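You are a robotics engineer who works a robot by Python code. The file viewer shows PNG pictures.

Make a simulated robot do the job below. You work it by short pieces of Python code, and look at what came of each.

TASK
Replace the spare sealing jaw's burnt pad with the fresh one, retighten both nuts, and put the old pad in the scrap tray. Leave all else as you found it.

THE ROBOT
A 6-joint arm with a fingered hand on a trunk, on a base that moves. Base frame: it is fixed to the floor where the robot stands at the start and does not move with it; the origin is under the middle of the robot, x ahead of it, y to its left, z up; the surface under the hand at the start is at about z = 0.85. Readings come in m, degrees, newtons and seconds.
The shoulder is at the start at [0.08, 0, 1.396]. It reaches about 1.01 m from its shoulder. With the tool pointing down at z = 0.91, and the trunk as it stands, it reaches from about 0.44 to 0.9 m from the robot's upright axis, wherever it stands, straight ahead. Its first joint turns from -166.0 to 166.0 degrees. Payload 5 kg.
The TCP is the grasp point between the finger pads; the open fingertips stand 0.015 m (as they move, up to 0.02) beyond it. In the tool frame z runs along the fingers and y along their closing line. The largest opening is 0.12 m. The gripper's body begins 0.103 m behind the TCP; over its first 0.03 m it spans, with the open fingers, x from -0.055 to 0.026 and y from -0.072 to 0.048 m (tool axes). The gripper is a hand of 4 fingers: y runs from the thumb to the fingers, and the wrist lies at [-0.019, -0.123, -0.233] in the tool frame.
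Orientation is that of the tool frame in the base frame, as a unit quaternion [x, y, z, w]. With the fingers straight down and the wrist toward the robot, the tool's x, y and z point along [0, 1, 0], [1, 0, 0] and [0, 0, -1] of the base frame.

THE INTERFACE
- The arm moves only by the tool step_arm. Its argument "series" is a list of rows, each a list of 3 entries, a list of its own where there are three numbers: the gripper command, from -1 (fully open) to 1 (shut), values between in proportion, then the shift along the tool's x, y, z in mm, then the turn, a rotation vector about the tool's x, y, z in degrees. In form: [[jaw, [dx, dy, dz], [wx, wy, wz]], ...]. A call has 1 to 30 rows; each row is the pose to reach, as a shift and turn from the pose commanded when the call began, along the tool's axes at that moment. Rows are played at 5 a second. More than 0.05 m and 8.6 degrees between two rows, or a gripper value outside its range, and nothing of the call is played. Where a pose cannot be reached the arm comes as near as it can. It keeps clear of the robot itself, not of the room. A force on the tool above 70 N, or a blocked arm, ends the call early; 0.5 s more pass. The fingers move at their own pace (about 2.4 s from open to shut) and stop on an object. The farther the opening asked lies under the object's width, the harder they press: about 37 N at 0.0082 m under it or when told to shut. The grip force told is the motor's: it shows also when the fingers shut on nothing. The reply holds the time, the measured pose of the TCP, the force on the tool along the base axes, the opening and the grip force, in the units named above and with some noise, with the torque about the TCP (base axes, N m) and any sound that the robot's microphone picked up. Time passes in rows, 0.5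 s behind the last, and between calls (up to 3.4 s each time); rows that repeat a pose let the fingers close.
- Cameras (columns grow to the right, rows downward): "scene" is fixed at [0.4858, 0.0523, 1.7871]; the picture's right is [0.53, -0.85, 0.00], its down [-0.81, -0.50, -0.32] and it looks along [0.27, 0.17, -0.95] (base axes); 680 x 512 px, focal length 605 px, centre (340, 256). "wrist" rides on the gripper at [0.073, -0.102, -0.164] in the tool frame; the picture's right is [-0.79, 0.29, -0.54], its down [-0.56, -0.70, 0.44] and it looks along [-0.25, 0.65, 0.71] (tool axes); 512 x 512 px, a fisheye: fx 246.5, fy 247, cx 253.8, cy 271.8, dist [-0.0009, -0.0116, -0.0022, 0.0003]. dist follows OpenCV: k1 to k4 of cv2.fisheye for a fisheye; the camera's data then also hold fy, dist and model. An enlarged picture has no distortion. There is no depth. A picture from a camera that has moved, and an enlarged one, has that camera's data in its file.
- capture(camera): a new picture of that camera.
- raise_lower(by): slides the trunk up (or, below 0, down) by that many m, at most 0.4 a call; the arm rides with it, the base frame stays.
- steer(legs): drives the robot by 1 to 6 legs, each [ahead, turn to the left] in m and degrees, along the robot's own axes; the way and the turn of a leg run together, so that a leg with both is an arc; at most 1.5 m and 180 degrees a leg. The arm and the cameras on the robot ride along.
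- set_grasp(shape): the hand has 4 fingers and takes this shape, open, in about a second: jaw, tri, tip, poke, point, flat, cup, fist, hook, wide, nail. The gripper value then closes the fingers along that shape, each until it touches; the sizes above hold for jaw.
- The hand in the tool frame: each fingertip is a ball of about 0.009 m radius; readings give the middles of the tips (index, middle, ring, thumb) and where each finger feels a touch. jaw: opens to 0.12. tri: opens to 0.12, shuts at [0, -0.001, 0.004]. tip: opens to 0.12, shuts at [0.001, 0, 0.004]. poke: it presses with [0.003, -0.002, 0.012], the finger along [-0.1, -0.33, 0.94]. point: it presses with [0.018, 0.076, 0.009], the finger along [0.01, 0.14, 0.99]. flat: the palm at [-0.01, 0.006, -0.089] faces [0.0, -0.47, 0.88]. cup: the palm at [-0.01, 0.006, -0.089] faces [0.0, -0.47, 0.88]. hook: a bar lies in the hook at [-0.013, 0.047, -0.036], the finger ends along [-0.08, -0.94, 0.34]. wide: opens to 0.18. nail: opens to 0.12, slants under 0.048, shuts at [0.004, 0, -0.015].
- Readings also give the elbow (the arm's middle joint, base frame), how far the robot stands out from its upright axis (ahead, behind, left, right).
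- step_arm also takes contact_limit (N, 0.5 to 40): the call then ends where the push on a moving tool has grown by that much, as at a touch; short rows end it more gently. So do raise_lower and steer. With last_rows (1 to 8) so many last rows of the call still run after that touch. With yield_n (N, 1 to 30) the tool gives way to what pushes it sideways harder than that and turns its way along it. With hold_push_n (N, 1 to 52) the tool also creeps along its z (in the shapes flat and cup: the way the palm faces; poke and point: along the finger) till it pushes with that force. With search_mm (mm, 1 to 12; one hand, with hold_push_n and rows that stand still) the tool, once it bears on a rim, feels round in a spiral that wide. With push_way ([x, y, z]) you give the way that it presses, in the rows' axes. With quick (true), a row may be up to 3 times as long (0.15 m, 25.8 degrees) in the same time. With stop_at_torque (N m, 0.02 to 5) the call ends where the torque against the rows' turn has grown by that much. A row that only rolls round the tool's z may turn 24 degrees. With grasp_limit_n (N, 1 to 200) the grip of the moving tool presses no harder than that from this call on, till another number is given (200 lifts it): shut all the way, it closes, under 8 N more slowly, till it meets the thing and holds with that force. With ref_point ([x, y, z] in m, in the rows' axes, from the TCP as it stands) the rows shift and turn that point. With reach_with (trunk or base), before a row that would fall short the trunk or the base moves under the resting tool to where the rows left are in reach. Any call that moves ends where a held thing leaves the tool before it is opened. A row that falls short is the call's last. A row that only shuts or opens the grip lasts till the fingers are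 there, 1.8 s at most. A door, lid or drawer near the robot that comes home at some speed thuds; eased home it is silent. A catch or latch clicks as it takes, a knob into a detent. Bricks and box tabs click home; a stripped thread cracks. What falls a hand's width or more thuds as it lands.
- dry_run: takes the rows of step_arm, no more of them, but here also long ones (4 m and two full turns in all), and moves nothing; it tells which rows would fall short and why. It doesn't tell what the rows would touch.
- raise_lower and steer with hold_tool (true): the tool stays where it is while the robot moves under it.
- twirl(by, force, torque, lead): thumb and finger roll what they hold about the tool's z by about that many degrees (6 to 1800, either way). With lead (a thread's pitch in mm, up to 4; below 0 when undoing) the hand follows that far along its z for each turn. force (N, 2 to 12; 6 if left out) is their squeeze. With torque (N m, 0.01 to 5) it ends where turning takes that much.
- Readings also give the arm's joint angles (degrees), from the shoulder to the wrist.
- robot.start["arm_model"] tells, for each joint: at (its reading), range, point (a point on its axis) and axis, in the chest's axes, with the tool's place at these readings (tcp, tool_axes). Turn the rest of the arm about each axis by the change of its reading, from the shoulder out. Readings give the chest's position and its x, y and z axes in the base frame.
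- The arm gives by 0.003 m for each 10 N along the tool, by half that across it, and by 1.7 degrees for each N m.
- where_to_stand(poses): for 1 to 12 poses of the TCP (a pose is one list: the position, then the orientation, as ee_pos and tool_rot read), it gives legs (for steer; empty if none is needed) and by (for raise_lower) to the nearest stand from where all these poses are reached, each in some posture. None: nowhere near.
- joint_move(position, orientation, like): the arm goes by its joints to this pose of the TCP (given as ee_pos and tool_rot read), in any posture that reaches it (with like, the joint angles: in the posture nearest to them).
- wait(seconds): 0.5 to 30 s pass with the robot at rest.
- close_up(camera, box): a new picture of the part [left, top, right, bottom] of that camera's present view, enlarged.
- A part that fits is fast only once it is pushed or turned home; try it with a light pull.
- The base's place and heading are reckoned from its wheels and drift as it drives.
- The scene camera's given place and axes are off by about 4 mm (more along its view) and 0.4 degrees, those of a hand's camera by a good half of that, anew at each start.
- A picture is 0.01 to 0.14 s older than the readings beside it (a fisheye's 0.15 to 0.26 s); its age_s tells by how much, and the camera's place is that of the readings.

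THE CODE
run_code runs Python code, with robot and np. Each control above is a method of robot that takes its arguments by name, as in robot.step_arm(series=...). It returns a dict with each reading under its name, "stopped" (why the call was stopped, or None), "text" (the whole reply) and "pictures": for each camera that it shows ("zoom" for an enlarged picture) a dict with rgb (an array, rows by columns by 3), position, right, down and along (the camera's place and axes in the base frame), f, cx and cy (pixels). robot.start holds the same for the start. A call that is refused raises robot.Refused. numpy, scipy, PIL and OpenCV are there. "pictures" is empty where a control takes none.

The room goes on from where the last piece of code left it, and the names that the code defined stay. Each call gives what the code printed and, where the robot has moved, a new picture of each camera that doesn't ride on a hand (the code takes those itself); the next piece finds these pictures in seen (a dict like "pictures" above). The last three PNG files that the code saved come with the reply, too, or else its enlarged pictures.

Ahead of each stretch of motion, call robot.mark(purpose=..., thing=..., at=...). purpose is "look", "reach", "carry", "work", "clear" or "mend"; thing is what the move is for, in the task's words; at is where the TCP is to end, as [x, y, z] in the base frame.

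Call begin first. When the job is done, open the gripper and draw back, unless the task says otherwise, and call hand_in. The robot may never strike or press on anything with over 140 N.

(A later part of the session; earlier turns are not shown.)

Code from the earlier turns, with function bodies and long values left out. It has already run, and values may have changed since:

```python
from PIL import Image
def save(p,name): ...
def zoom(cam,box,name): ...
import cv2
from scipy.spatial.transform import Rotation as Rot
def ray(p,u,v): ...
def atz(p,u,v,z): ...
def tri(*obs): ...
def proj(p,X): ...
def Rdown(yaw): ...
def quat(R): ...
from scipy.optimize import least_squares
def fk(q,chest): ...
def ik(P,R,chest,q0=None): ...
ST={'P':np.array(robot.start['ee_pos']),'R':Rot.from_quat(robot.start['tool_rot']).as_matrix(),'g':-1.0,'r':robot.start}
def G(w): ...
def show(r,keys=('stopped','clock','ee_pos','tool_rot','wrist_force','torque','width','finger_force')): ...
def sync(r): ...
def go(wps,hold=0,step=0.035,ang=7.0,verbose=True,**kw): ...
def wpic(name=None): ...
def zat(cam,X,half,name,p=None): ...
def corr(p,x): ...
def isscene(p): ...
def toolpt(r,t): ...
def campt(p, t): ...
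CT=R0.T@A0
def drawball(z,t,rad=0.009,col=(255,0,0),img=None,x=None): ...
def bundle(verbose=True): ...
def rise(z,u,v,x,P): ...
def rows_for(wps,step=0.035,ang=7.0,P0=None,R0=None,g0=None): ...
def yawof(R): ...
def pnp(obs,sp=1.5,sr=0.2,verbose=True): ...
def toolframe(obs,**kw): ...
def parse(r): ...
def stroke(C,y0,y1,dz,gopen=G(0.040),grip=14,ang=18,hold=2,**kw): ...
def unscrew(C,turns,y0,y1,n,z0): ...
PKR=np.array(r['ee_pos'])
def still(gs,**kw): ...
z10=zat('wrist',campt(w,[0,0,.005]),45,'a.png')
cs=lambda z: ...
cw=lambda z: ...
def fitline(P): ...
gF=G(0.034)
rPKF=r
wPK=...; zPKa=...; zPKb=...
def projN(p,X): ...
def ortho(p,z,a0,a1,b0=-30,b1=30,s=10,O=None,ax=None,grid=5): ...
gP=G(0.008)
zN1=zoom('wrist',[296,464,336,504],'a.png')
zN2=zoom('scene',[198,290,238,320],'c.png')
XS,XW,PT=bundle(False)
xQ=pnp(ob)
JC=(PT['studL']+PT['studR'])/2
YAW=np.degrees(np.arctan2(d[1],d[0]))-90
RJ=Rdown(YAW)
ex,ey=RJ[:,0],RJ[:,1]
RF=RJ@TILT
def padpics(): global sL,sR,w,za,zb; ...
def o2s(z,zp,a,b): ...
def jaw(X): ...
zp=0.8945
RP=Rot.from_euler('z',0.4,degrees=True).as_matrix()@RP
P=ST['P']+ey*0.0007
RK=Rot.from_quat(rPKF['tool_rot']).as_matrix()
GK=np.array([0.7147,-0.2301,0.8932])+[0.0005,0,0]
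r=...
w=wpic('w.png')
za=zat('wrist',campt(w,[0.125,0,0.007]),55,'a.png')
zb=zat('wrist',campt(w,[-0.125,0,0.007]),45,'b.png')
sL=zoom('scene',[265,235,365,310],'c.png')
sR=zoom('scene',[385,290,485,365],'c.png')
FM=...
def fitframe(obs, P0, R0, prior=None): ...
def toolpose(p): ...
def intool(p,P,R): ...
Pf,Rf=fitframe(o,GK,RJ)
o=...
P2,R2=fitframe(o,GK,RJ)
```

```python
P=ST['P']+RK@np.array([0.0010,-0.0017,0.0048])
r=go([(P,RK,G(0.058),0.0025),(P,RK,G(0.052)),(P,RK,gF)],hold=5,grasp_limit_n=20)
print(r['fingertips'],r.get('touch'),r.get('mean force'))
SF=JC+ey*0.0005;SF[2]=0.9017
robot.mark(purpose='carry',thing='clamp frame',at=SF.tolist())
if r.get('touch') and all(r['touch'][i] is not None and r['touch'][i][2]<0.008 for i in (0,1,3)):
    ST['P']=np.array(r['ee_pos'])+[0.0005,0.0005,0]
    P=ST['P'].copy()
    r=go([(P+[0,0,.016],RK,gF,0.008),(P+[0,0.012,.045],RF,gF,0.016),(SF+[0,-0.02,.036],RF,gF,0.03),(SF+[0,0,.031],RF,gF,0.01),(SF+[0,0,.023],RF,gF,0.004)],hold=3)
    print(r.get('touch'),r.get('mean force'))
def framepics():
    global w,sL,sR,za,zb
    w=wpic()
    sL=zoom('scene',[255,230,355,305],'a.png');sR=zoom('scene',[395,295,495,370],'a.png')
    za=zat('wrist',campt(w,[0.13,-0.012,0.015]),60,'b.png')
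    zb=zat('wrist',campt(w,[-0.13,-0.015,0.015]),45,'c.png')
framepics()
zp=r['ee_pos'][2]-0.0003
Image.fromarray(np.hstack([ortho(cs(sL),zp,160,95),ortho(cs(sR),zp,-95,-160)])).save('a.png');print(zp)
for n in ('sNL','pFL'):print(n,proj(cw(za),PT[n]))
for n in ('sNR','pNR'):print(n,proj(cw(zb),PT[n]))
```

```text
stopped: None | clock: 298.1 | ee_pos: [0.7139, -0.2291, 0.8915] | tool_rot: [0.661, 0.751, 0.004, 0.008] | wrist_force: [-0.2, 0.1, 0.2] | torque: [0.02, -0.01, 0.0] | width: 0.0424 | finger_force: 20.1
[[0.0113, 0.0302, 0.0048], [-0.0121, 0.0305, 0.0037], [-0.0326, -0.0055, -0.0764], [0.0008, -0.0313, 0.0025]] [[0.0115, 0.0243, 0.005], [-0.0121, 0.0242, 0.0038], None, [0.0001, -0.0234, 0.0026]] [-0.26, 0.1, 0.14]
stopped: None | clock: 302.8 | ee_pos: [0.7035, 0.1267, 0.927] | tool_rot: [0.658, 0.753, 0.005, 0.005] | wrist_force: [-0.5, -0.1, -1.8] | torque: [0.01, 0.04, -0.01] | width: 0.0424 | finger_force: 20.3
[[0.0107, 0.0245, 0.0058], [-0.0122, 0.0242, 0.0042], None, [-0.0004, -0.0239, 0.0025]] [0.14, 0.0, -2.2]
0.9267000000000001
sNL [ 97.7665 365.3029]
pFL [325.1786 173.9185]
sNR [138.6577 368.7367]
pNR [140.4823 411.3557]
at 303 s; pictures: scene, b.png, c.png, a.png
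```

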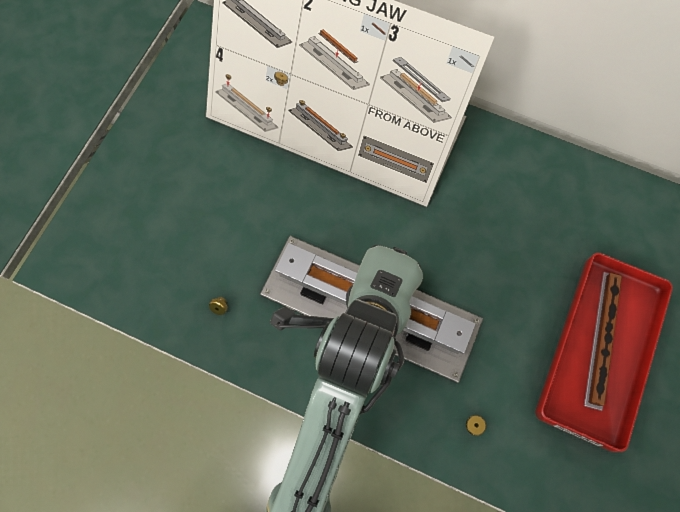

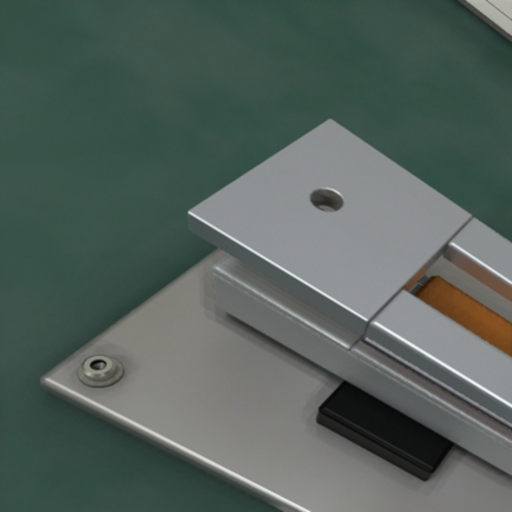

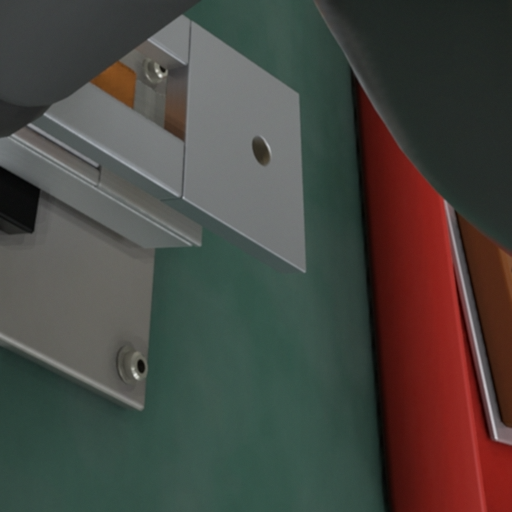

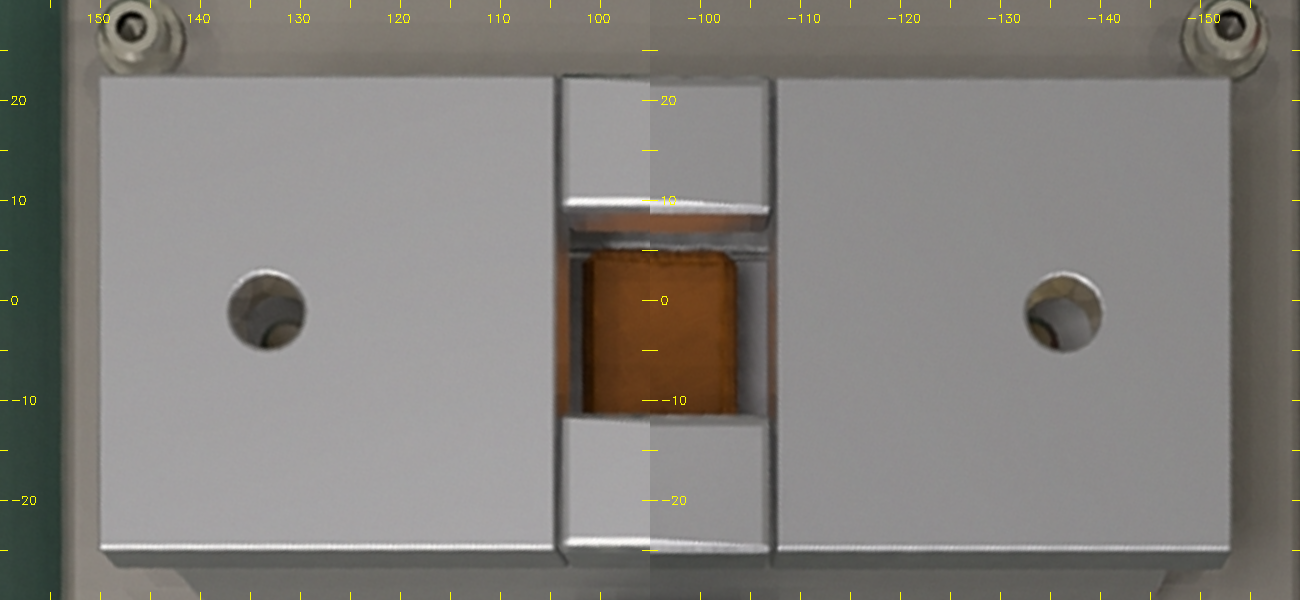

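```python
ob={'sNL':(za,98.5,365),'sNR':(zb,141.5,367),'pNR':(zb,143,409),'sFR':(zb,161,73)}
ob.pop('sFR')
x=pnp(ob)
def O(c,px,py,left): return o2s(c,zp,(160-px/10) if left else (-95-(px-650)/10),30-py/10)
cx_=lambda z:corr(z,x)
o=[('FL',cx_(za),331,119),('NL',cx_(za),189,213),('sFL',cx_(za),473,217),('sNL',cx_(za),370,322),('hL',cx_(za),326.5,199.5),('NR',cx_(zb),306,271),('FR',cx_(zb),299,95),('sNR',cx_(zb),183,196),('hR',cx_(zb),261.5,150.5),
 ('FL',*O(sL,100,77,1)),('NL',*O(sL,100,547,1)),('hL',*O(sL,267,310,1)),('FR',*O(sR,1230,79,0)),('NR',*O(sR,1230,549,0)),('hR',*O(sR,1064,312,0))]
Pf,Rf=fitframe(o,SF+[0,0,.025],RJ);print(jaw(Pf),yawof(Rf)-YAW,RJ.T@Rf[:,2])
for n in('hL','hR'):print(n,jaw(Pf+Rf@np.array([*FM[n],0])/1000))
print(jaw(PT['studL']),jaw(PT['studR']))
```

```text
base shift mm [-0.1307  0.1219 -0.4973] rot [ 0.0456  0.0321 -0.0979] res [ 0.1 -0.1 -0.3 -0.2  0.1  0.3]
res [-0.9  0.2 -1.  -0.5  0.7  0.5  0.5  1.3 -0.   1.1 -0.5  1.5 -0.6  0.4
 -0.2  2.   0.3  1.8  0.2 -1.2  0.4 -1.1 -0.7 -0.6 -0.1 -1.7  0.7 -2.1
  0.6 -0.8]
[ -1.67  -0.99 926.81] 0.12341178850771328 [ 0.0087 -0.0058  0.9999]
hL [133.23  -1.27 927.99]
hR [-136.56   -0.7   925.63]
[134.78  -0.   909.46] [-134.78   -0.    909.46]
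at 303 s; pictures: none, as the robot has not moved
```

```python
RP=Rot.from_rotvec(ey*np.radians(-0.5)).as_matrix()@Rot.from_euler('z',-0.08,degrees=True).as_matrix()@RF
P=ST['P']+ex*0.00165+ey*0.0012+[0,0,-0.006]
r=go([(P,RP,gF,0.002)],hold=3);print(r.get('mean force'))
framepics()
zp=r['ee_pos'][2]-0.0002
Image.fromarray(np.hstack([ortho(cs(sL),zp,160,95),ortho(cs(sR),zp,-95,-160)])).save('a.png');print(zp)
```

```text
stopped: None | clock: 304.3 | ee_pos: [0.7045, 0.1285, 0.9186] | tool_rot: [0.659, 0.752, 0.004, 0.009] | wrist_force: [-0.8, 0.5, -2.2] | torque: [-0.01, -0.01, -0.02] | width: 0.0424 | finger_force: 19.9
[-0.02, -0.12, -2.36]
0.9184
at 304 s; pictures: scene, b.png, c.png, a.png
```

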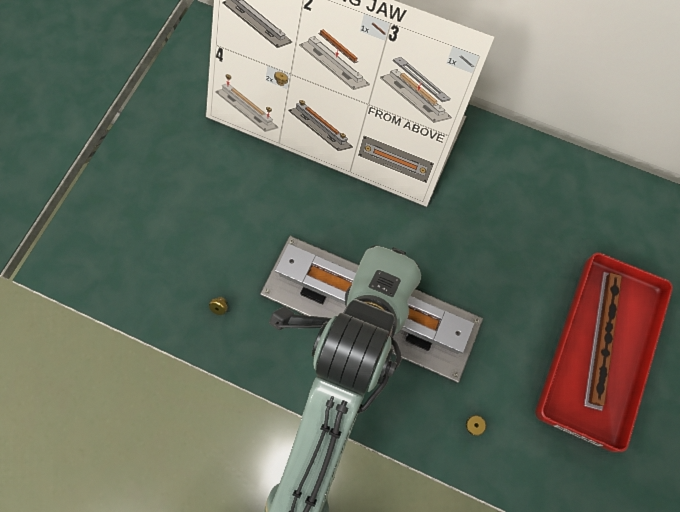

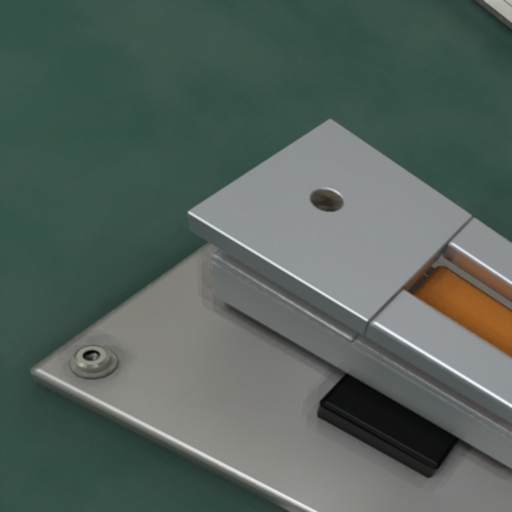

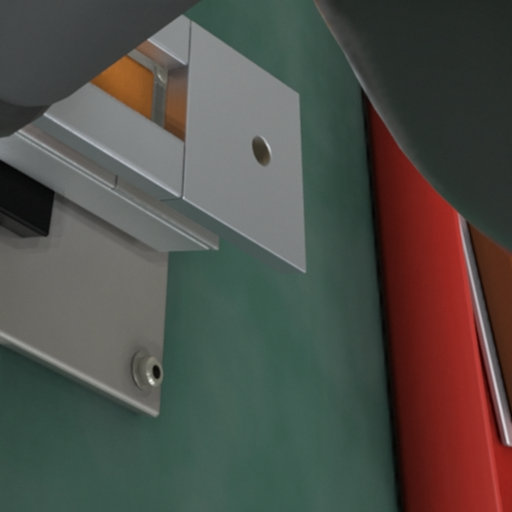

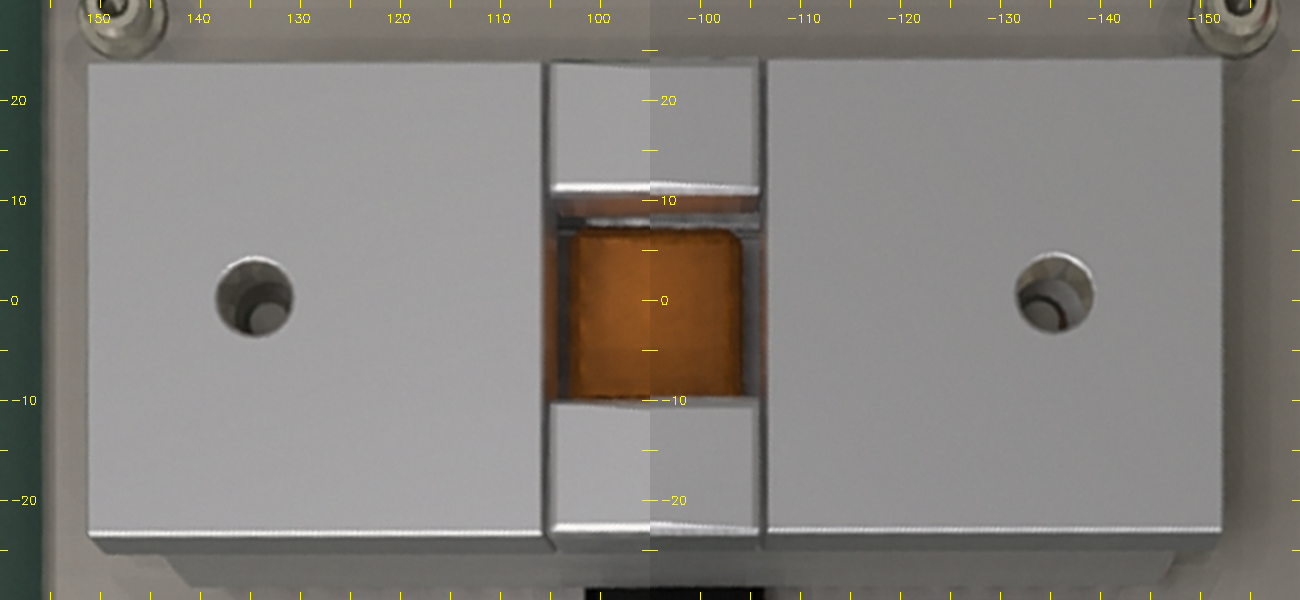

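```python
P=ST['P']+ex*0.0004-ey*0.0003
r=go([(P+[0,0,-.002],RP,gF,0.002),(P+[0,0,-.021],RP,gF,0.002)],contact_limit=6)
ST['R']=RP
print(r.get('touch'))
framepics()
zp=0.9013
Image.fromarray(np.hstack([ortho(cs(sL),zp,160,95),ortho(cs(sR),zp,-95,-160)])).save('a.png');print(zp)
```

```text
stopped: None | clock: 307.0 | ee_pos: [0.704, 0.1286, 0.8995] | tool_rot: [0.659, 0.752, 0.005, 0.009] | wrist_force: [-0.8, -0.2, 1.1] | torque: [-0.02, 0.03, -0.05] | width: 0.0411 | finger_force: 19.9
[[0.0113, 0.0239, 0.0053], [-0.0105, 0.0243, 0.0056], None, [0.0003, -0.0236, 0.0047]]
0.9013
at 307 s; pictures: scene, b.png, c.png, a.png
```

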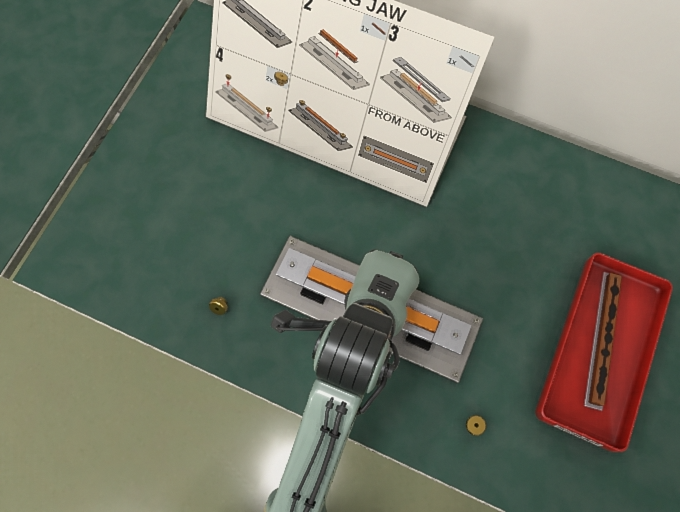

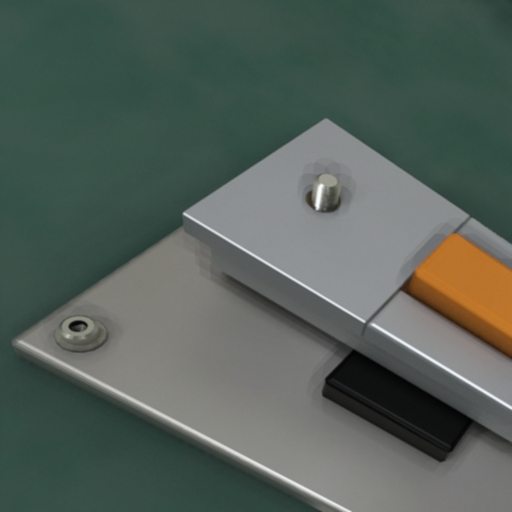

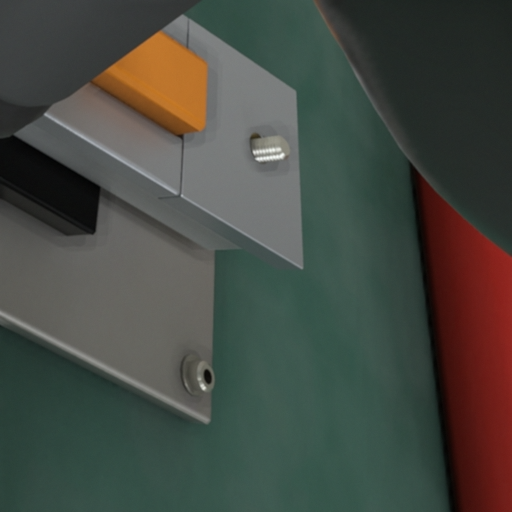

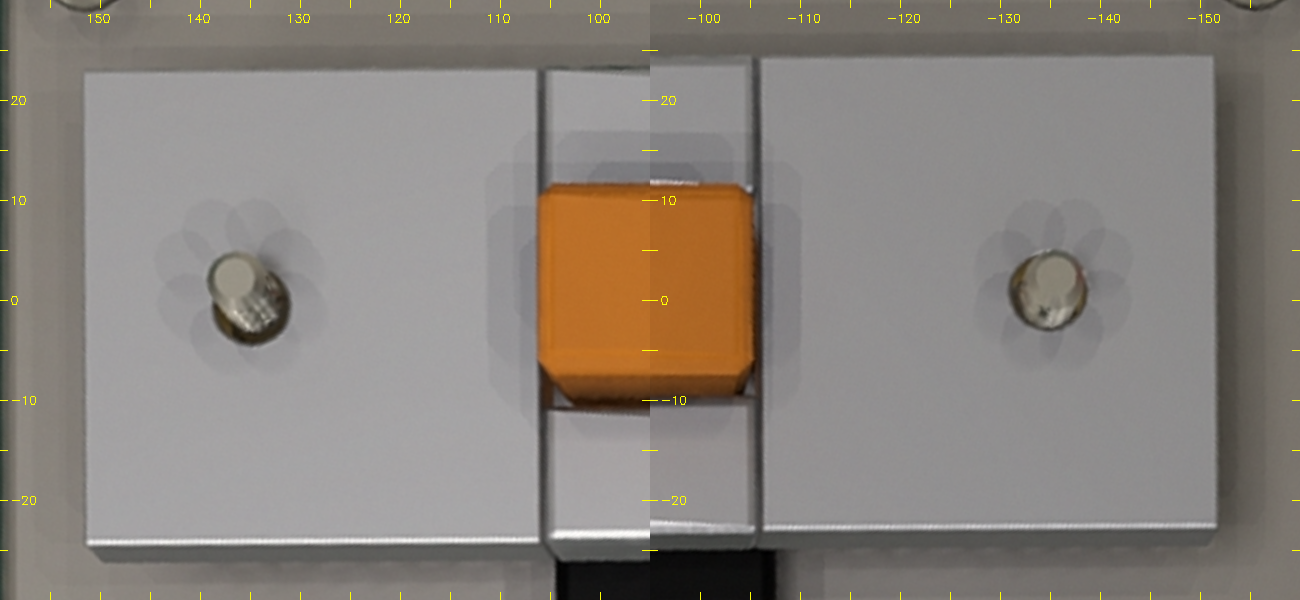

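```python
zs=zoom('scene',[456,410,496,440],'a.png')
m=cv2.cvtColor(zs['rgb'],cv2.COLOR_RGB2GRAY);sub=m[200:320,280:400];ys,xs=np.nonzero(sub<70);uc,vc=xs.mean()+280,ys.mean()+200;print(uc,vc,len(xs))
NRp,e=tri((cs(zs),uc,vc),(cw(z10),237,220));print(NRp,e,atz(cs(zs),uc,vc,0.8698),PKR)
robot.mark(purpose='clear',thing='clamp frame',at=(ST['P']+[0,0,.045]).tolist())
r=still([G(0.046),G(0.052),G(0.064)])
ST['P']=np.array(r['ee_pos'])+[0.0008,0.0,0];ST['R']=Rot.from_quat(r['tool_rot']).as_matrix()
GR=atz(cs(zs),uc,vc,0.8698)+ey*0.0005;GR[2]=0.8692
r=go([(ST['P']+[0,0,.032],RJ,G(0.07),0.016)],verbose=False)
robot.mark(purpose='reach',thing='right nut',at=GR.tolist())
r=go([(ST['P']+[-0.012,-0.03,.012],RJ,G(0.08)),(GR+[0.004,0.02,.066],RJ,G(0.10),0.04),(GR+[0,0,.05],RJ,G(0.10))],verbose=False)
r=robot.set_grasp(shape='tip');ST['g']=-1
r=go([(GR+[0,0,.02],RJ,G(0.046),0.008),(GR+[0,0,.008],RJ,G(0.046),0.006)],hold=3)
print(r['fingertips'])
w=wpic('w.png');print(campt(w,[0,0,0]))
za=zat('wrist',campt(w,[0,0,.012]),45,'a.png')
```

```text
347.72338951743245 260.6070191641653 4331
[ 0.6293 -0.0977  0.8723] [0.4, 0.4] [ 0.6298 -0.0977  0.8698] [ 0.6307 -0.1004  0.8699]
stopped: None | clock: 308.8 | ee_pos: [0.7054, 0.1281, 0.8989] | tool_rot: [0.658, 0.753, 0.004, 0.008] | wrist_force: [-0.4, -0.1, 1.2] | torque: [-0.01, 0.01, -0.02] | width: 0.0625 | finger_force: 0.0
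stopped: None | clock: 314.7 | ee_pos: [0.627, -0.0958, 0.8775] | tool_rot: [0.661, 0.75, -0.001, 0.0] | wrist_force: [-0.3, 0.2, 0.2] | torque: [0.01, 0.02, 0.03] | width: 0.0461 | finger_force: 0.0
[[-0.0004, 0.0323, 0.0055], [-0.0116, -0.0043, -0.0551], [-0.0329, -0.0071, -0.0662], [-0.0001, -0.0341, 0.0041]]
[ 0.6279 -0.0963  0.8778]
at 315 s; pictures: scene, w.png, a.png
```

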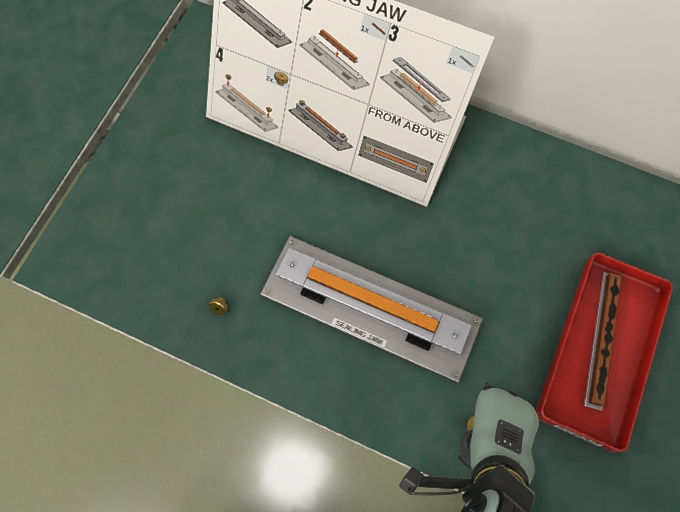

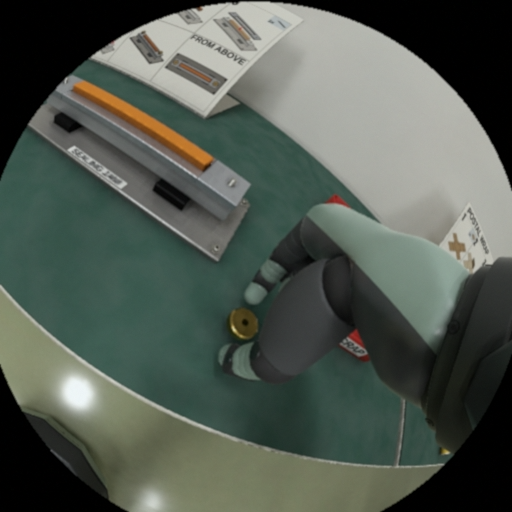

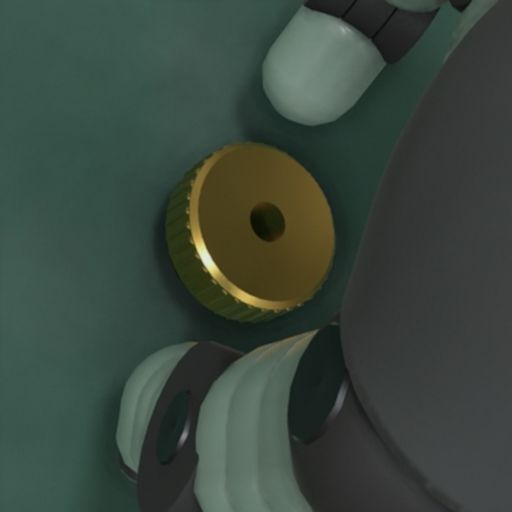

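```python
from scipy.spatial import ConvexHull
def goldmask(z):
    im=cv2.GaussianBlur(z['rgb'],(0,0),1.0).astype(float)
    m=((im[...,2]+2)<0.62*(im[...,1]+2))|(im[...,0]>1.08*im[...,1]+8)
    m=cv2.morphologyEx(m.astype(np.uint8),cv2.MORPH_OPEN,np.ones((3,3),np.uint8))
    return m
def outline(z,seed):
    m=goldmask(z);cs_,_=cv2.findContours(m,cv2.RETR_EXTERNAL,cv2.CHAIN_APPROX_NONE)
    c=[c for c in cs_ if cv2.pointPolygonTest(c,(float(seed[0]),float(seed[1])),False)>=0][0]
    return c[:,0,:].astype(float)+0.5
ND=dict(R=13.9,c=1.1,T=10.0,rc=7.0,H=19.0)
TH=np.linspace(0,2*np.pi,120,endpoint=False)
def circ(P,ax,r,h):
    a=np.cross(ax,[0.3,0.9,0.1]);a/=np.linalg.norm(a);b=np.cross(ax,a)
    return P-ax*h/1000+r/1000*(np.cos(TH)[:,None]*a+np.sin(TH)[:,None]*b)
def headpts(P,ax,D): return np.vstack([circ(P,ax,D['R']-D['c'],0),circ(P,ax,D['R'],D['c']),circ(P,ax,D['R'],D['T']-D['c']),circ(P,ax,D['R']-D['c'],D['T'])])
def sd_hull(cam,X,pts):
    uv=np.array(projN(cam,X)).T;h=ConvexHull(uv);return (pts@h.equations[:,:2].T+h.equations[:,2]).max(1)
def collarpts(P,ax,D): return np.vstack([circ(P,ax,D['rc'],D['T']),circ(P,ax,D['rc'],D['H'])])
def sd_nut(cam,P,ax,D,pts): return np.minimum(sd_hull(cam,headpts(P,ax,D),pts),sd_hull(cam,collarpts(P,ax,D),pts))
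def axis_of(ax0,t):
    a=np.cross(ax0,[0.3,0.9,0.1]);a/=np.linalg.norm(a);b=np.cross(ax0,a);v=ax0+a*np.radians(t[0])+b*np.radians(t[1]);return v/np.linalg.norm(v)
def fitnut(views,P0,ax0,free=(),fixax=False,D=None):
    # views: (camera, hole centre or None, outline points)
    D=dict(D or ND)
    def un(x):
        d=dict(D)
        for k,v in zip(free,x[5:]): d[k]=D[k]+v
        return P0+x[:3]/1000,(ax0 if fixax else axis_of(ax0,x[3:5])),d
    def f(x):
        P,ax,d=un(x);o=[x[3:5]/30]
        for cam,h,pts in views:
            o.append(sd_nut(cam,P,ax,d,pts))
            if h is not None:o.append((proj(cam,P)-h)*5)
        return np.concatenate(o)
    x=np.zeros(5+len(free))
    for sc in (4,1): x=least_squares(f,x,loss='cauchy',f_scale=sc,diff_step=None,x_scale=1.0).x
    e=np.abs(f(x));print('median res',np.median(e).round(2),'inliers',(e<2).mean().round(2));return un(x)
def drawnut(z,cam,P,ax,D=None):
    D=D or ND;im=z['rgb'].copy()
    for r_,h in((3.2,0),(D['R']-D['c'],0),(D['R'],D['T']-D['c']),(D['rc'],D['H'])):
        uv=np.array(projN(cam,circ(P,ax,r_,h))).T-0.5;cv2.polylines(im,[(uv*16).astype(np.int32)],True,(255,0,0),1,cv2.LINE_AA,4)
    return im
UP=np.array([0,0,1.])
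P,ax,D=fitnut([(cw(za),(267.5,222),outline(za,(267,222))[::4]),(cs(zs),(uc+.5,vc+.5),outline(zs,(uc,vc))[::8])],np.array([.6298,-.0977,.87]),UP,free=('R','T'),fixax=True);print(P,D)
P2,ax2,D2=fitnut([(corr(zN1,xQ),(254.5,296),outline(zN1,(254,296))[::4]),(cs(zN2),(321.5,320.5),outline(zN2,(321,320))[::4])],np.array([.582,.333,.864]),np.array([-.81,-.1,.57])/np.linalg.norm([-.81,-.1,.57]),free=('R','T','rc','H'));print(P2,ax2,D2,np.degrees(np.arccos(ax2[2])))
Image.fromarray(np.hstack([drawnut(za,cw(za),P,ax,D),drawnut(zN1,corr(zN1,xQ),P2,ax2,D2),drawnut(zN2,cs(zN2),P2,ax2,D2)])).save('a.png')
```

```text
median res 1.1 inliers 0.66
[ 0.63   -0.0982  0.8705] {'R': np.float64(13.746531061765719), 'c': 1.1, 'T': np.float64(9.972868509422879), 'rc': 7.0, 'H': 19.0}
median res 1.22 inliers 0.58
[0.5722 0.3304 0.8666] [-0.8262 -0.209   0.5232] {'R': np.float64(14.12472544776498), 'c': 1.1, 'T': np.float64(9.138838596300298), 'rc': np.float64(7.770555952017363), 'H': np.float64(18.810479079581242)} 58.45563396640784
at 315 s; pictures: a.png
```

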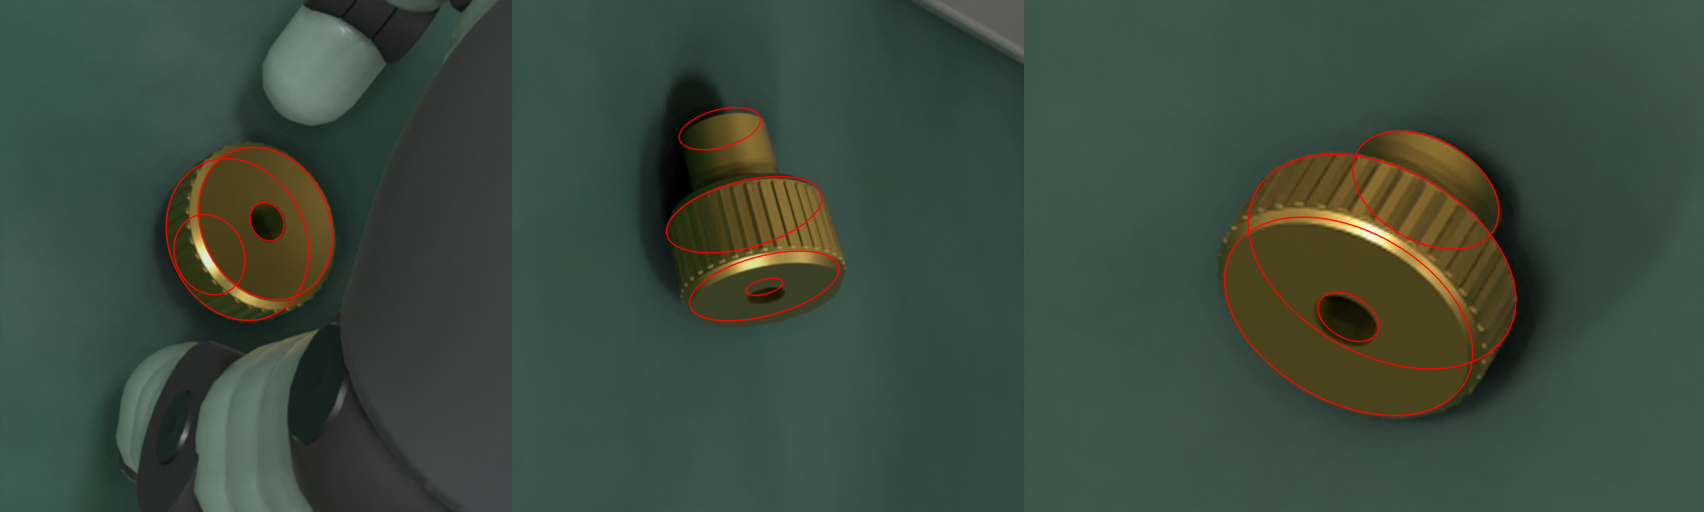

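```python
Nn=atz(cw(za),267.5,222,0.8702);Pt,Rt=toolpose(w);print(Nn,Pt)
dP=Nn+ey*0.0006+[0,0,-0.0008]-Pt;print(dP)
P=ST['P']+dP
gN=G(0.016)
r=go([(P,RJ,G(0.040),0.003),(P,RJ,G(0.032)),(P,RJ,gN)],hold=4,grasp_limit_n=12)
print(r['fingertips'],r.get('touch'),r.get('mean force'))
w=wpic()
za=zat('wrist',campt(w,[0,0,.005]),32,'a.png');zRheld=za
```

```text
[ 0.6302 -0.0984  0.8702] [ 0.6279 -0.0963  0.8778]
[ 0.0029 -0.0021 -0.0084]
stopped: None | clock: 318.7 | ee_pos: [0.6307, -0.1005, 0.8686] | tool_rot: [0.661, 0.75, -0.001, 0.0] | wrist_force: [-0.5, -0.1, 0.7] | torque: [0.0, 0.04, 0.0] | width: 0.0255 | finger_force: 12.3
[[0.0011, 0.018, 0.004], [-0.0112, -0.0038, -0.0693], [-0.0331, -0.0051, -0.0774], [0.0005, -0.0233, 0.0029]] [[0.0013, 0.012, 0.0042], None, None, [0.0, -0.0145, 0.0032]] [0.0, 0.15, 0.05]
at 319 s; pictures: scene, a.png
```

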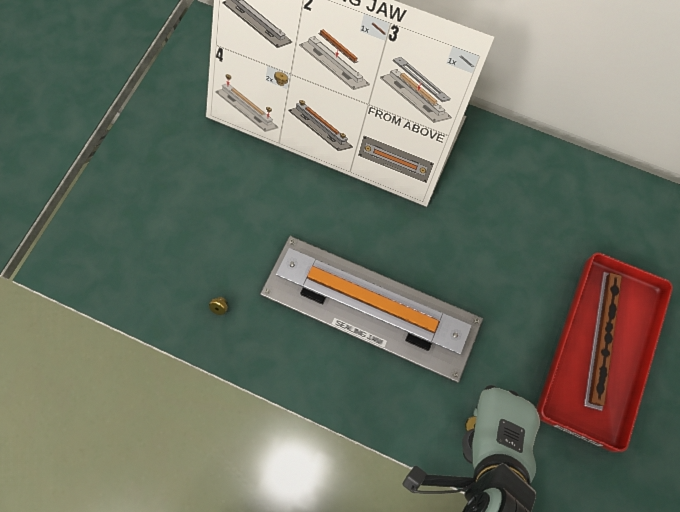

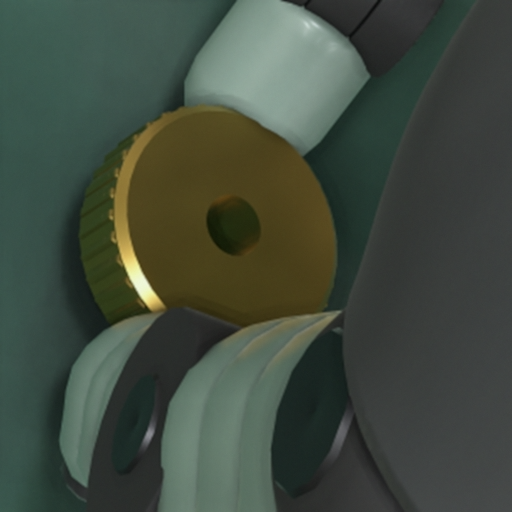

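```python
Pt,Rt=toolpose(w);Nn=atz(cw(za),234,225.5,0.8702);nt=Rt.T@(Nn-Pt);print('nut top in tool',nt*1000)
ST['P']=Pt.copy()
R90=Rdown(90)
HR=PT['studR']+[0,0,0.019+0.0035]-R90@nt
robot.mark(purpose='carry',thing='right nut',at=(HR-[0,0,.008]).tolist())
P=ST['P'].copy()
r=go([(P+[0,0,.02],RJ,gN,0.01),(P+[0.02,0.02,.07],Rdown(35),gN),(HR+[-0.008,-0.008,.016],Rdown(82),gN),(HR+[0,0,.008],R90,gN),(HR,R90,gN,0.004)],ang=8,hold=3)
print(r.get('touch'),r.get('mean force'))
def nutpics(side):
    global w,sN,za,zb
    w=wpic()
    sN=zoom('scene',[425,310,485,355] if side=='R' else [262,240,322,285],'a.png')
    za=zat('wrist',campt(w,[0,0,.005]),32,'b.png')
    zb=zat('wrist',campt(w,[0.005,-0.005,.035]),75,'c.png')
    for n in ('sNL','sFL','sNR','sFR','pFL','pNR'):
        uv=proj(cw(zb),PT[n])
        if (uv>0).all() and (uv<512).all(): print(n,uv)
nutpics('R')
```

```text
nut top in tool [ 1.1662 -1.9538 -1.1455]
stopped: None | clock: 322.4 | ee_pos: [0.7247, -0.004, 0.9306] | tool_rot: [0.002, 1.0, -0.002, -0.001] | wrist_force: [0.1, 0.2, -0.8] | torque: [-0.02, -0.01, -0.02] | width: 0.0255 | finger_force: 11.5
[[0.0008, 0.0121, 0.0036], None, None, [0.0004, -0.0152, 0.0032]] [-0.22, -0.35, -0.71]
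sNR [ 76.9012 268.3605]
sFR [326.9163 359.6349]
pNR [ 33.3873 290.1431]
at 322 s; pictures: scene, a.png, b.png, c.png
```

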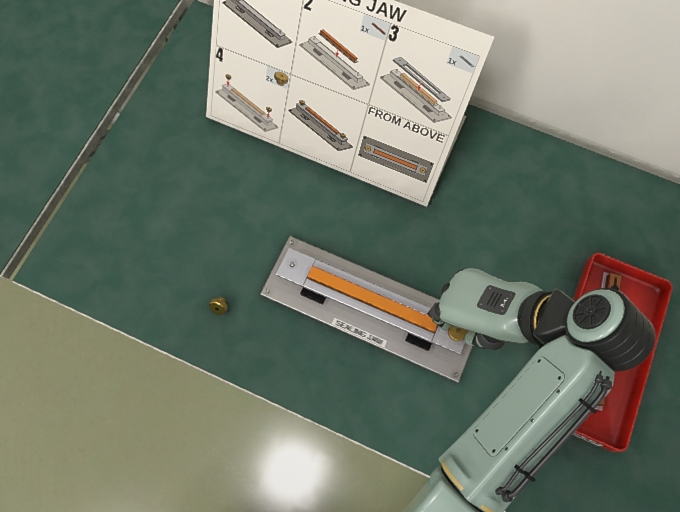

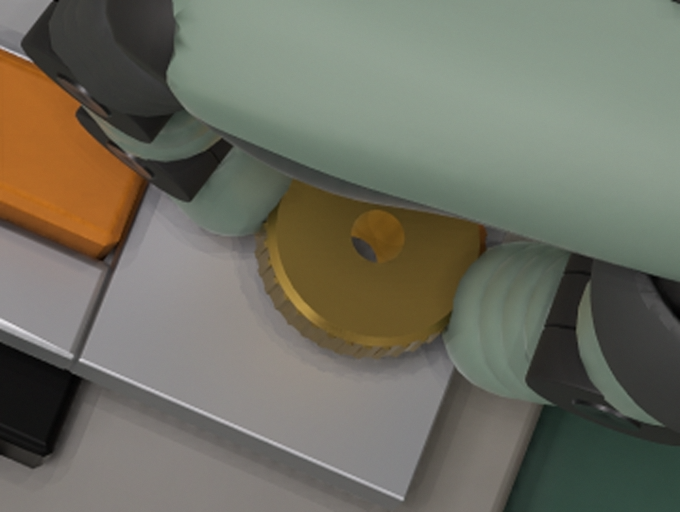

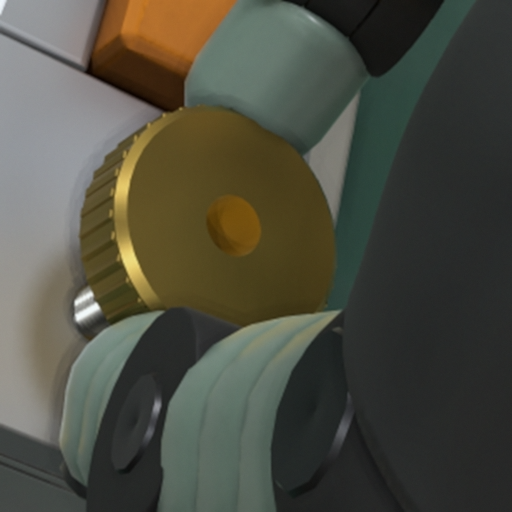

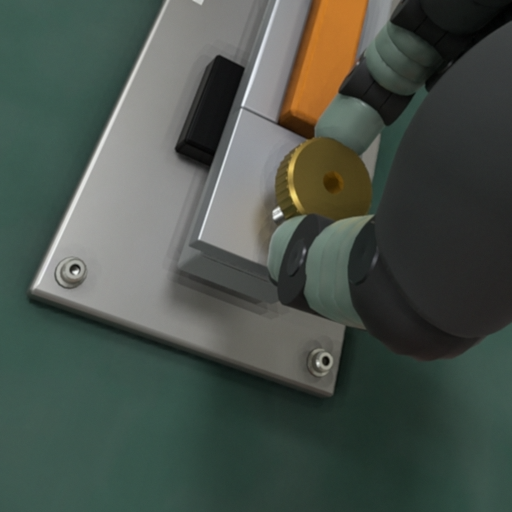

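```python
ob={'sNR':(zb,75.5,269),'sFR':(zb,325.5,361),'pNR':(zb,31,291)}
x=pnp(ob)
X,e=tri((cs(sN),378,235.5),(corr(za,x),234,225.5));print(X,e,(X-PT['studR'])*1000)
Pt,Rt=toolframe(ob,verbose=False);print(Pt,Rt.T@(X-Pt)*1000,Rt[:,2],(Pt+Rt@nt-PT['studR'])*1000)
```

```text
base shift mm [ 0.2683  0.3383 -0.0634] rot [ 0.0265 -0.0347  0.0487] res [-0.4  0.2  0.1 -0.2  0.4 -0. ]
[ 0.7229 -0.0041  0.9323] [0.1, 0.1] [ 0.1581  1.5685 22.7972]
[ 0.7244 -0.0017  0.9303] [ 1.4213 -2.4465 -1.9453] [-0.0022 -0.0029 -1.    ] [ 0.4113  2.0585 21.9952]
at 322 s; pictures: none, as the robot has not moved
```

```python
P=ST['P']+np.array([-0.0002,-0.0016,0])
r=go([(P+[0,0,-.001],R90,gN),(P+[0,0,-.002],R90,gN),(P+[0,0,-.012],R90,gN,0.0012)],contact_limit=3.5)
Pc=ST['P'].copy();ST['R']=R90
r=robot.wait(seconds=0.5);show(r);print(r.get('mean force'),r.get('touch'))
nutpics('R')
```

```text
stopped: stopped in row 10: the force on the tool changed by as much as was asked; the commanded pose now lies on the row's line, as far along as the tool got | clock: 324.9 | ee_pos: [0.7233, -0.0056, 0.9237] | tool_rot: [0.002, 1.0, -0.002, -0.001] | wrist_force: [2.7, 1.2, 1.0] | torque: [-0.01, -0.04, -0.06] | width: 0.0255 | finger_force: 12.4
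stopped: None | clock: 325.4 | ee_pos: [0.7235, -0.0057, 0.9237] | tool_rot: [0.002, 1.0, -0.002, -0.001] | wrist_force: [2.3, 2.1, 1.1] | torque: [0.03, -0.05, 0.02] | width: 0.0254 | finger_force: 12.1
[2.07, 1.26, 0.61] [[0.0012, 0.0116, 0.0042], None, None, [0.0004, -0.0151, 0.0026]]
sNR [ 90.3325 258.9321]
sFR [342.7434 352.1486]
pNR [ 46.2587 281.0942]
at 325 s; pictures: scene, a.png, b.png, c.png
```

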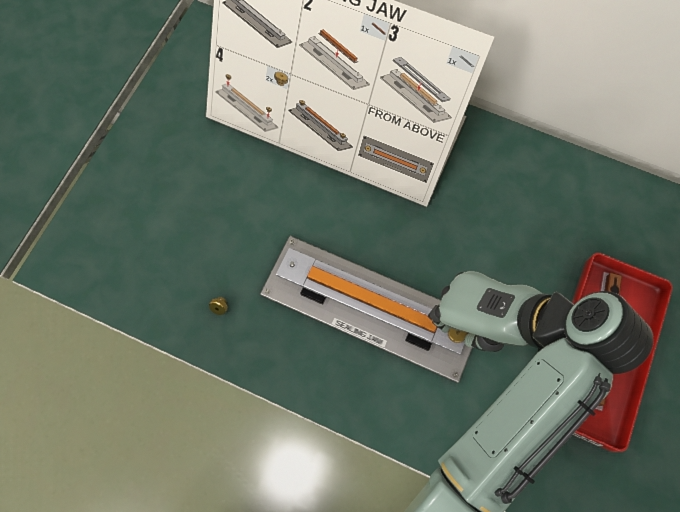

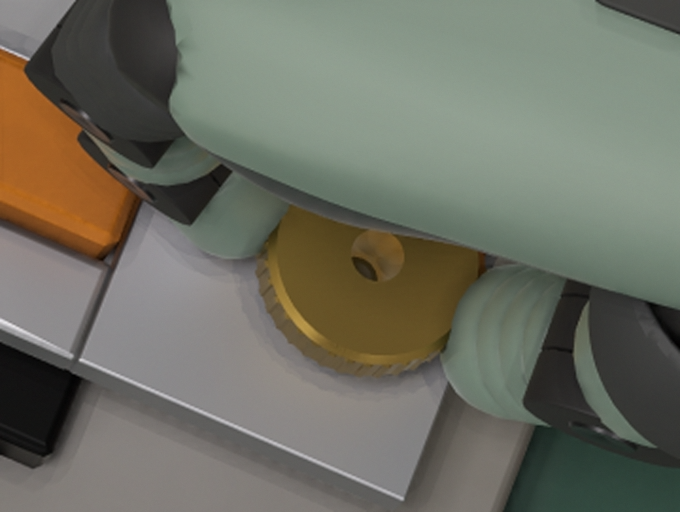

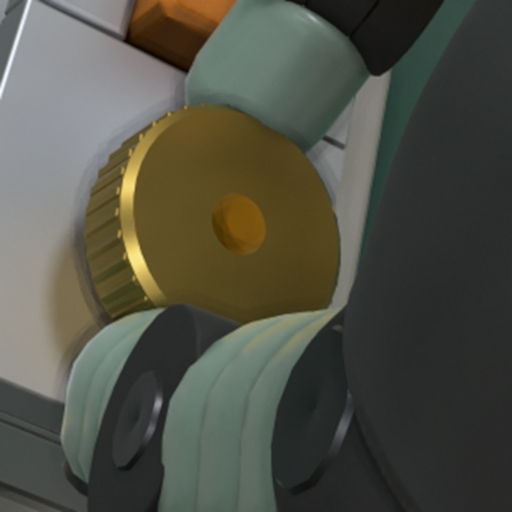

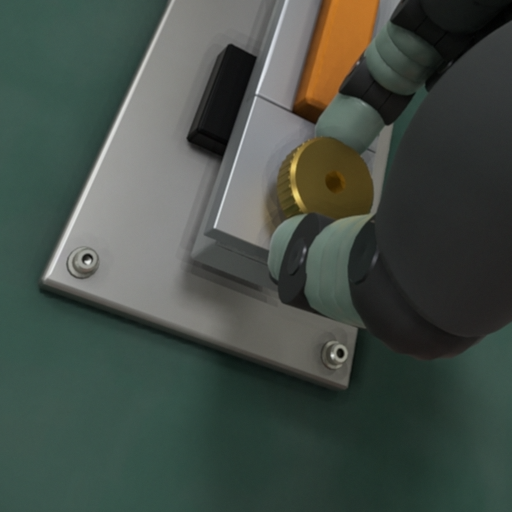

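```python
ob={'sNR':(zb,88,259.5),'sFR':(zb,341,354),'pNR':(zb,41,283)}
x=pnp(ob);X,e=tri((cs(sN),377.5,255),(corr(za,x),239.5,224));print(X,e,(X-PT['studR'])*1000)
def arc(Paxis,off,y0,y1,z0,z1,g,n):
    # the TCP goes round the nut's axis; off is the nut's place in the tool frame
    o=[]
    for i in range(1,n+1):
        t=i/n;R=Rdown(y0+(y1-y0)*t);P=np.array(Paxis,float)-R@np.array([off[0],off[1],0]);P[2]=z0+(z1-z0)*t;o.append((P,R,g,None,24))
    return o
off=np.array([0.0010,-0.0021]);AX=ST['P']+R90@np.array([*off,0])+[0.0003,0.0002,0];z=ST['P'][2];print(AX)
robot.mark(purpose='work',thing='right nut',at=[AX[0],AX[1],0.919])
r=go([(ST['P']+[0.0003,0.0002,-.0012],R90,gN)]+arc(AX,off,90,-66,z-.0015,z-.0022,gN,12),hold=1,stop_at_torque=0.2)
print(r.get('touch'))
if not r['stopped']:
    r=go([(ST['P']+[0,0,.0045],ST['R'],gN,0.0023)],hold=2);print(r.get('mean force'))
```

```text
base shift mm [ 0.6689  0.7996 -0.748 ] rot [ 0.0487 -0.0414  0.0178] res [-1.2  0.7 -0.1 -0.1  1.3 -0.5]
[ 0.7227 -0.0057  0.9247] [0.1, 0.1] [-0.0786 -0.0432 15.2032]
[ 0.7226 -0.0075  0.9237]
stopped: None | clock: 328.4 | ee_pos: [0.723, -0.0089, 0.9221] | tool_rot: [0.979, 0.206, 0.0, 0.002] | wrist_force: [-1.2, 3.2, 2.0] | torque: [0.04, 0.02, 0.04] | width: 0.0254 | finger_force: 12.1
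[[0.0011, 0.0107, 0.0046], None, None, [-0.0001, -0.0166, 0.003]]
stopped: None | clock: 329.3 | ee_pos: [0.7233, -0.0084, 0.9236] | tool_rot: [0.979, 0.206, -0.001, 0.002] | wrist_force: [-1.4, 2.0, -4.0] | torque: [0.05, 0.01, 0.03] | width: 0.025 | finger_force: 12.4
[-1.0, 2.43, -4.18]
at 329 s; pictures: scene
```

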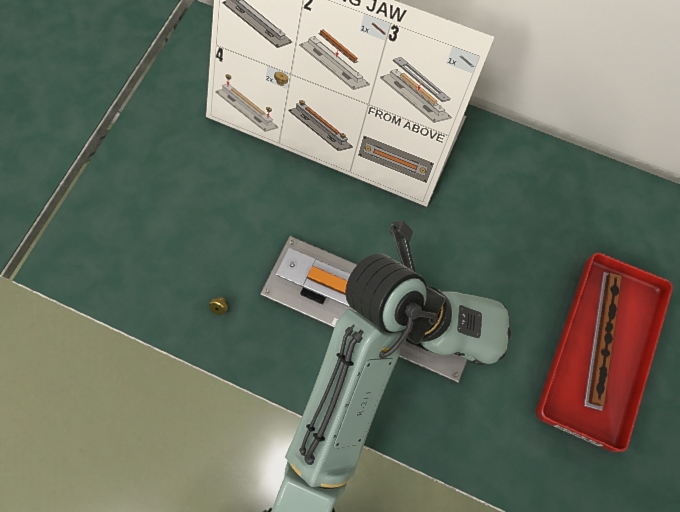

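```python
tR=156/360
CR=np.array([0.7227,-0.0069,0.9233])
while tR<3.3:
    r=stroke(CR-[0,0,tR*0.001],94,-66,-0.0005,ang=20,hold=0);tR+=160/360
    if r['stopped'] or np.hypot(*r['wrist_force'][:2])>9 or r['torque'][2]>0.14: break
print(tR)
w=wpic();zb=zat('wrist',campt(w,[0.0,0,.02]),65,'a.png')
for n in ('sNL','sFL','sNR','sFR','pFL','pNR','nutR'):
    uv=proj(cw(zb),PT[n])
    if (uv>0).all() and (uv<512).all(): print(n,uv)
```

```text
None 336.8 [0.7185, -0.009, 0.9229] yaw -66 F [-8.6, -3.3, 2.0] T [-0.04, 0.0, 0.0] 0.024 13.4 [[0.0024, 0.0137, 0.004], None, None, [0.0004, -0.0127, 0.0034]]
0.8777777777777778
sNR [310.7905 308.1253]
sFR [105.6922  89.3583]
pNR [330.5419 311.6369]
nutR [255.856 198.154]
at 337 s; pictures: scene, a.png
```

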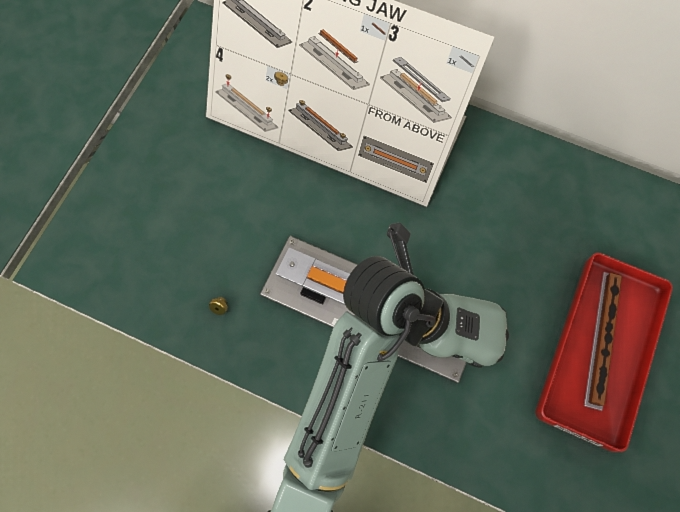

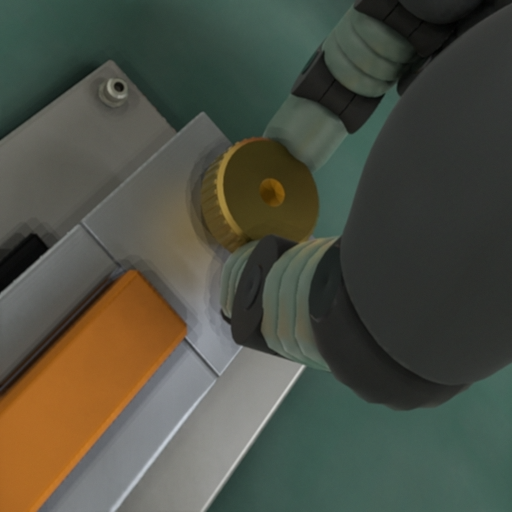

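```python
def tstroke(C,y0,y1,stop=0.14,grip=14,n=8,gopen=G(0.040),hold=0):
    C=np.array(C,float)
    wps=[(ST['P'],ST['R'],gopen),(C,Rdown(y0),gopen,None,21),(C,Rdown(y0),gopen),(C,Rdown(y0),gN)]
    r=go(wps,hold=1,grasp_limit_n=grip,verbose=False)
    t=r.get('touch')
    if r['stopped'] or not t or t[0] is None or t[3] is None: print('no grip');show(r);return r,None
    off=(np.array(t[0])+np.array(t[3]))[:2]/2
    A=C+Rdown(y0)@np.array([*off,0]);ee0=r['ee_pos'];F0=r['wrist_force']
    r=go(arc(A,off,y0,y1,C[2],C[2]-abs(y0-y1)/360*0.001,gN,n),hold=hold,verbose=False,stop_at_torque=stop)
    y=yawof(Rot.from_quat(r['tool_rot']).as_matrix())
    print(r['clock'],'ee0',ee0,'off',(off*1000).round(1),'| ee',r['ee_pos'],'yaw %.0f'%y,'F',r['wrist_force'],'T',r['torque'],r['finger_force'],r['stopped'],r.get('sound'))
    return r,y0-y
CR=np.array([0.7218,-0.0072,0.9233])
while tR<5.2:
    r,a=tstroke(CR-[0,0,tR*0.001],94,-66)
    if a is None: break
    tR+=a/360
    if r['stopped'] or np.hypot(*r['wrist_force'][:2])>14 or r['torque'][2]>0.14: break
print(tR)
w=wpic();zb=zat('wrist',campt(w,[0.0,0,.02]),65,'a.png')
for n in ('sNL','sFL','sNR','sFR','pFL','pNR','nutR'):
    uv=proj(cw(zb),PT[n])
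    if (uv>0).all() and (uv<512).all(): print(n,uv)
```

```text
344.2 ee0 [0.7246, -0.0063, 0.9235] off [ 0.1 -0.3] | ee [0.7181, -0.0092, 0.9237] yaw -66 F [-10.0, -1.7, 2.9] T [0.01, 0.06, 0.04] 14.3 None None
352.3 ee0 [0.7266, -0.0058, 0.9232] off [-0.9  0.6] | ee [0.7198, -0.0076, 0.9228] yaw -66 F [-11.4, -6.3, 3.4] T [-0.09, 0.04, -0.04] 14.2 None None
360.9 ee0 [0.7264, -0.0078, 0.9208] off [ 0.2 -0.1] | ee [0.7179, -0.0086, 0.9225] yaw -66 F [-6.6, -1.7, 2.8] T [0.0, 0.02, 0.03] 14.2 None None
369.3 ee0 [0.7277, -0.0062, 0.9227] off [ 0.1 -0.3] | ee [0.7183, -0.0091, 0.92] yaw -66 F [-8.1, -4.0, 2.7] T [-0.02, 0.0, 0.03] 13.7 None None
Traceback (most recent call last):
  File "code90", line 16, in <module>
    r,a=tstroke(CR-[0,0,tR*0.001],94,-66)
        ~~~~~~~^^^^^^^^^^^^^^^^^^^^^^^^^^
  File "code90", line 10, in tstroke
    r=go(arc(A,off,y0,y1,C[2],C[2]-abs(y0-y1)/360*0.001,gN,n),hold=hold,verbose=False,stop_at_torque=stop)
  File "code10", line 24, in go
    r=robot.step_arm(series=rows,**kw)
Refused: row 1 steps farther than a row can; nothing moved
at 379 s; pictures: scene
```

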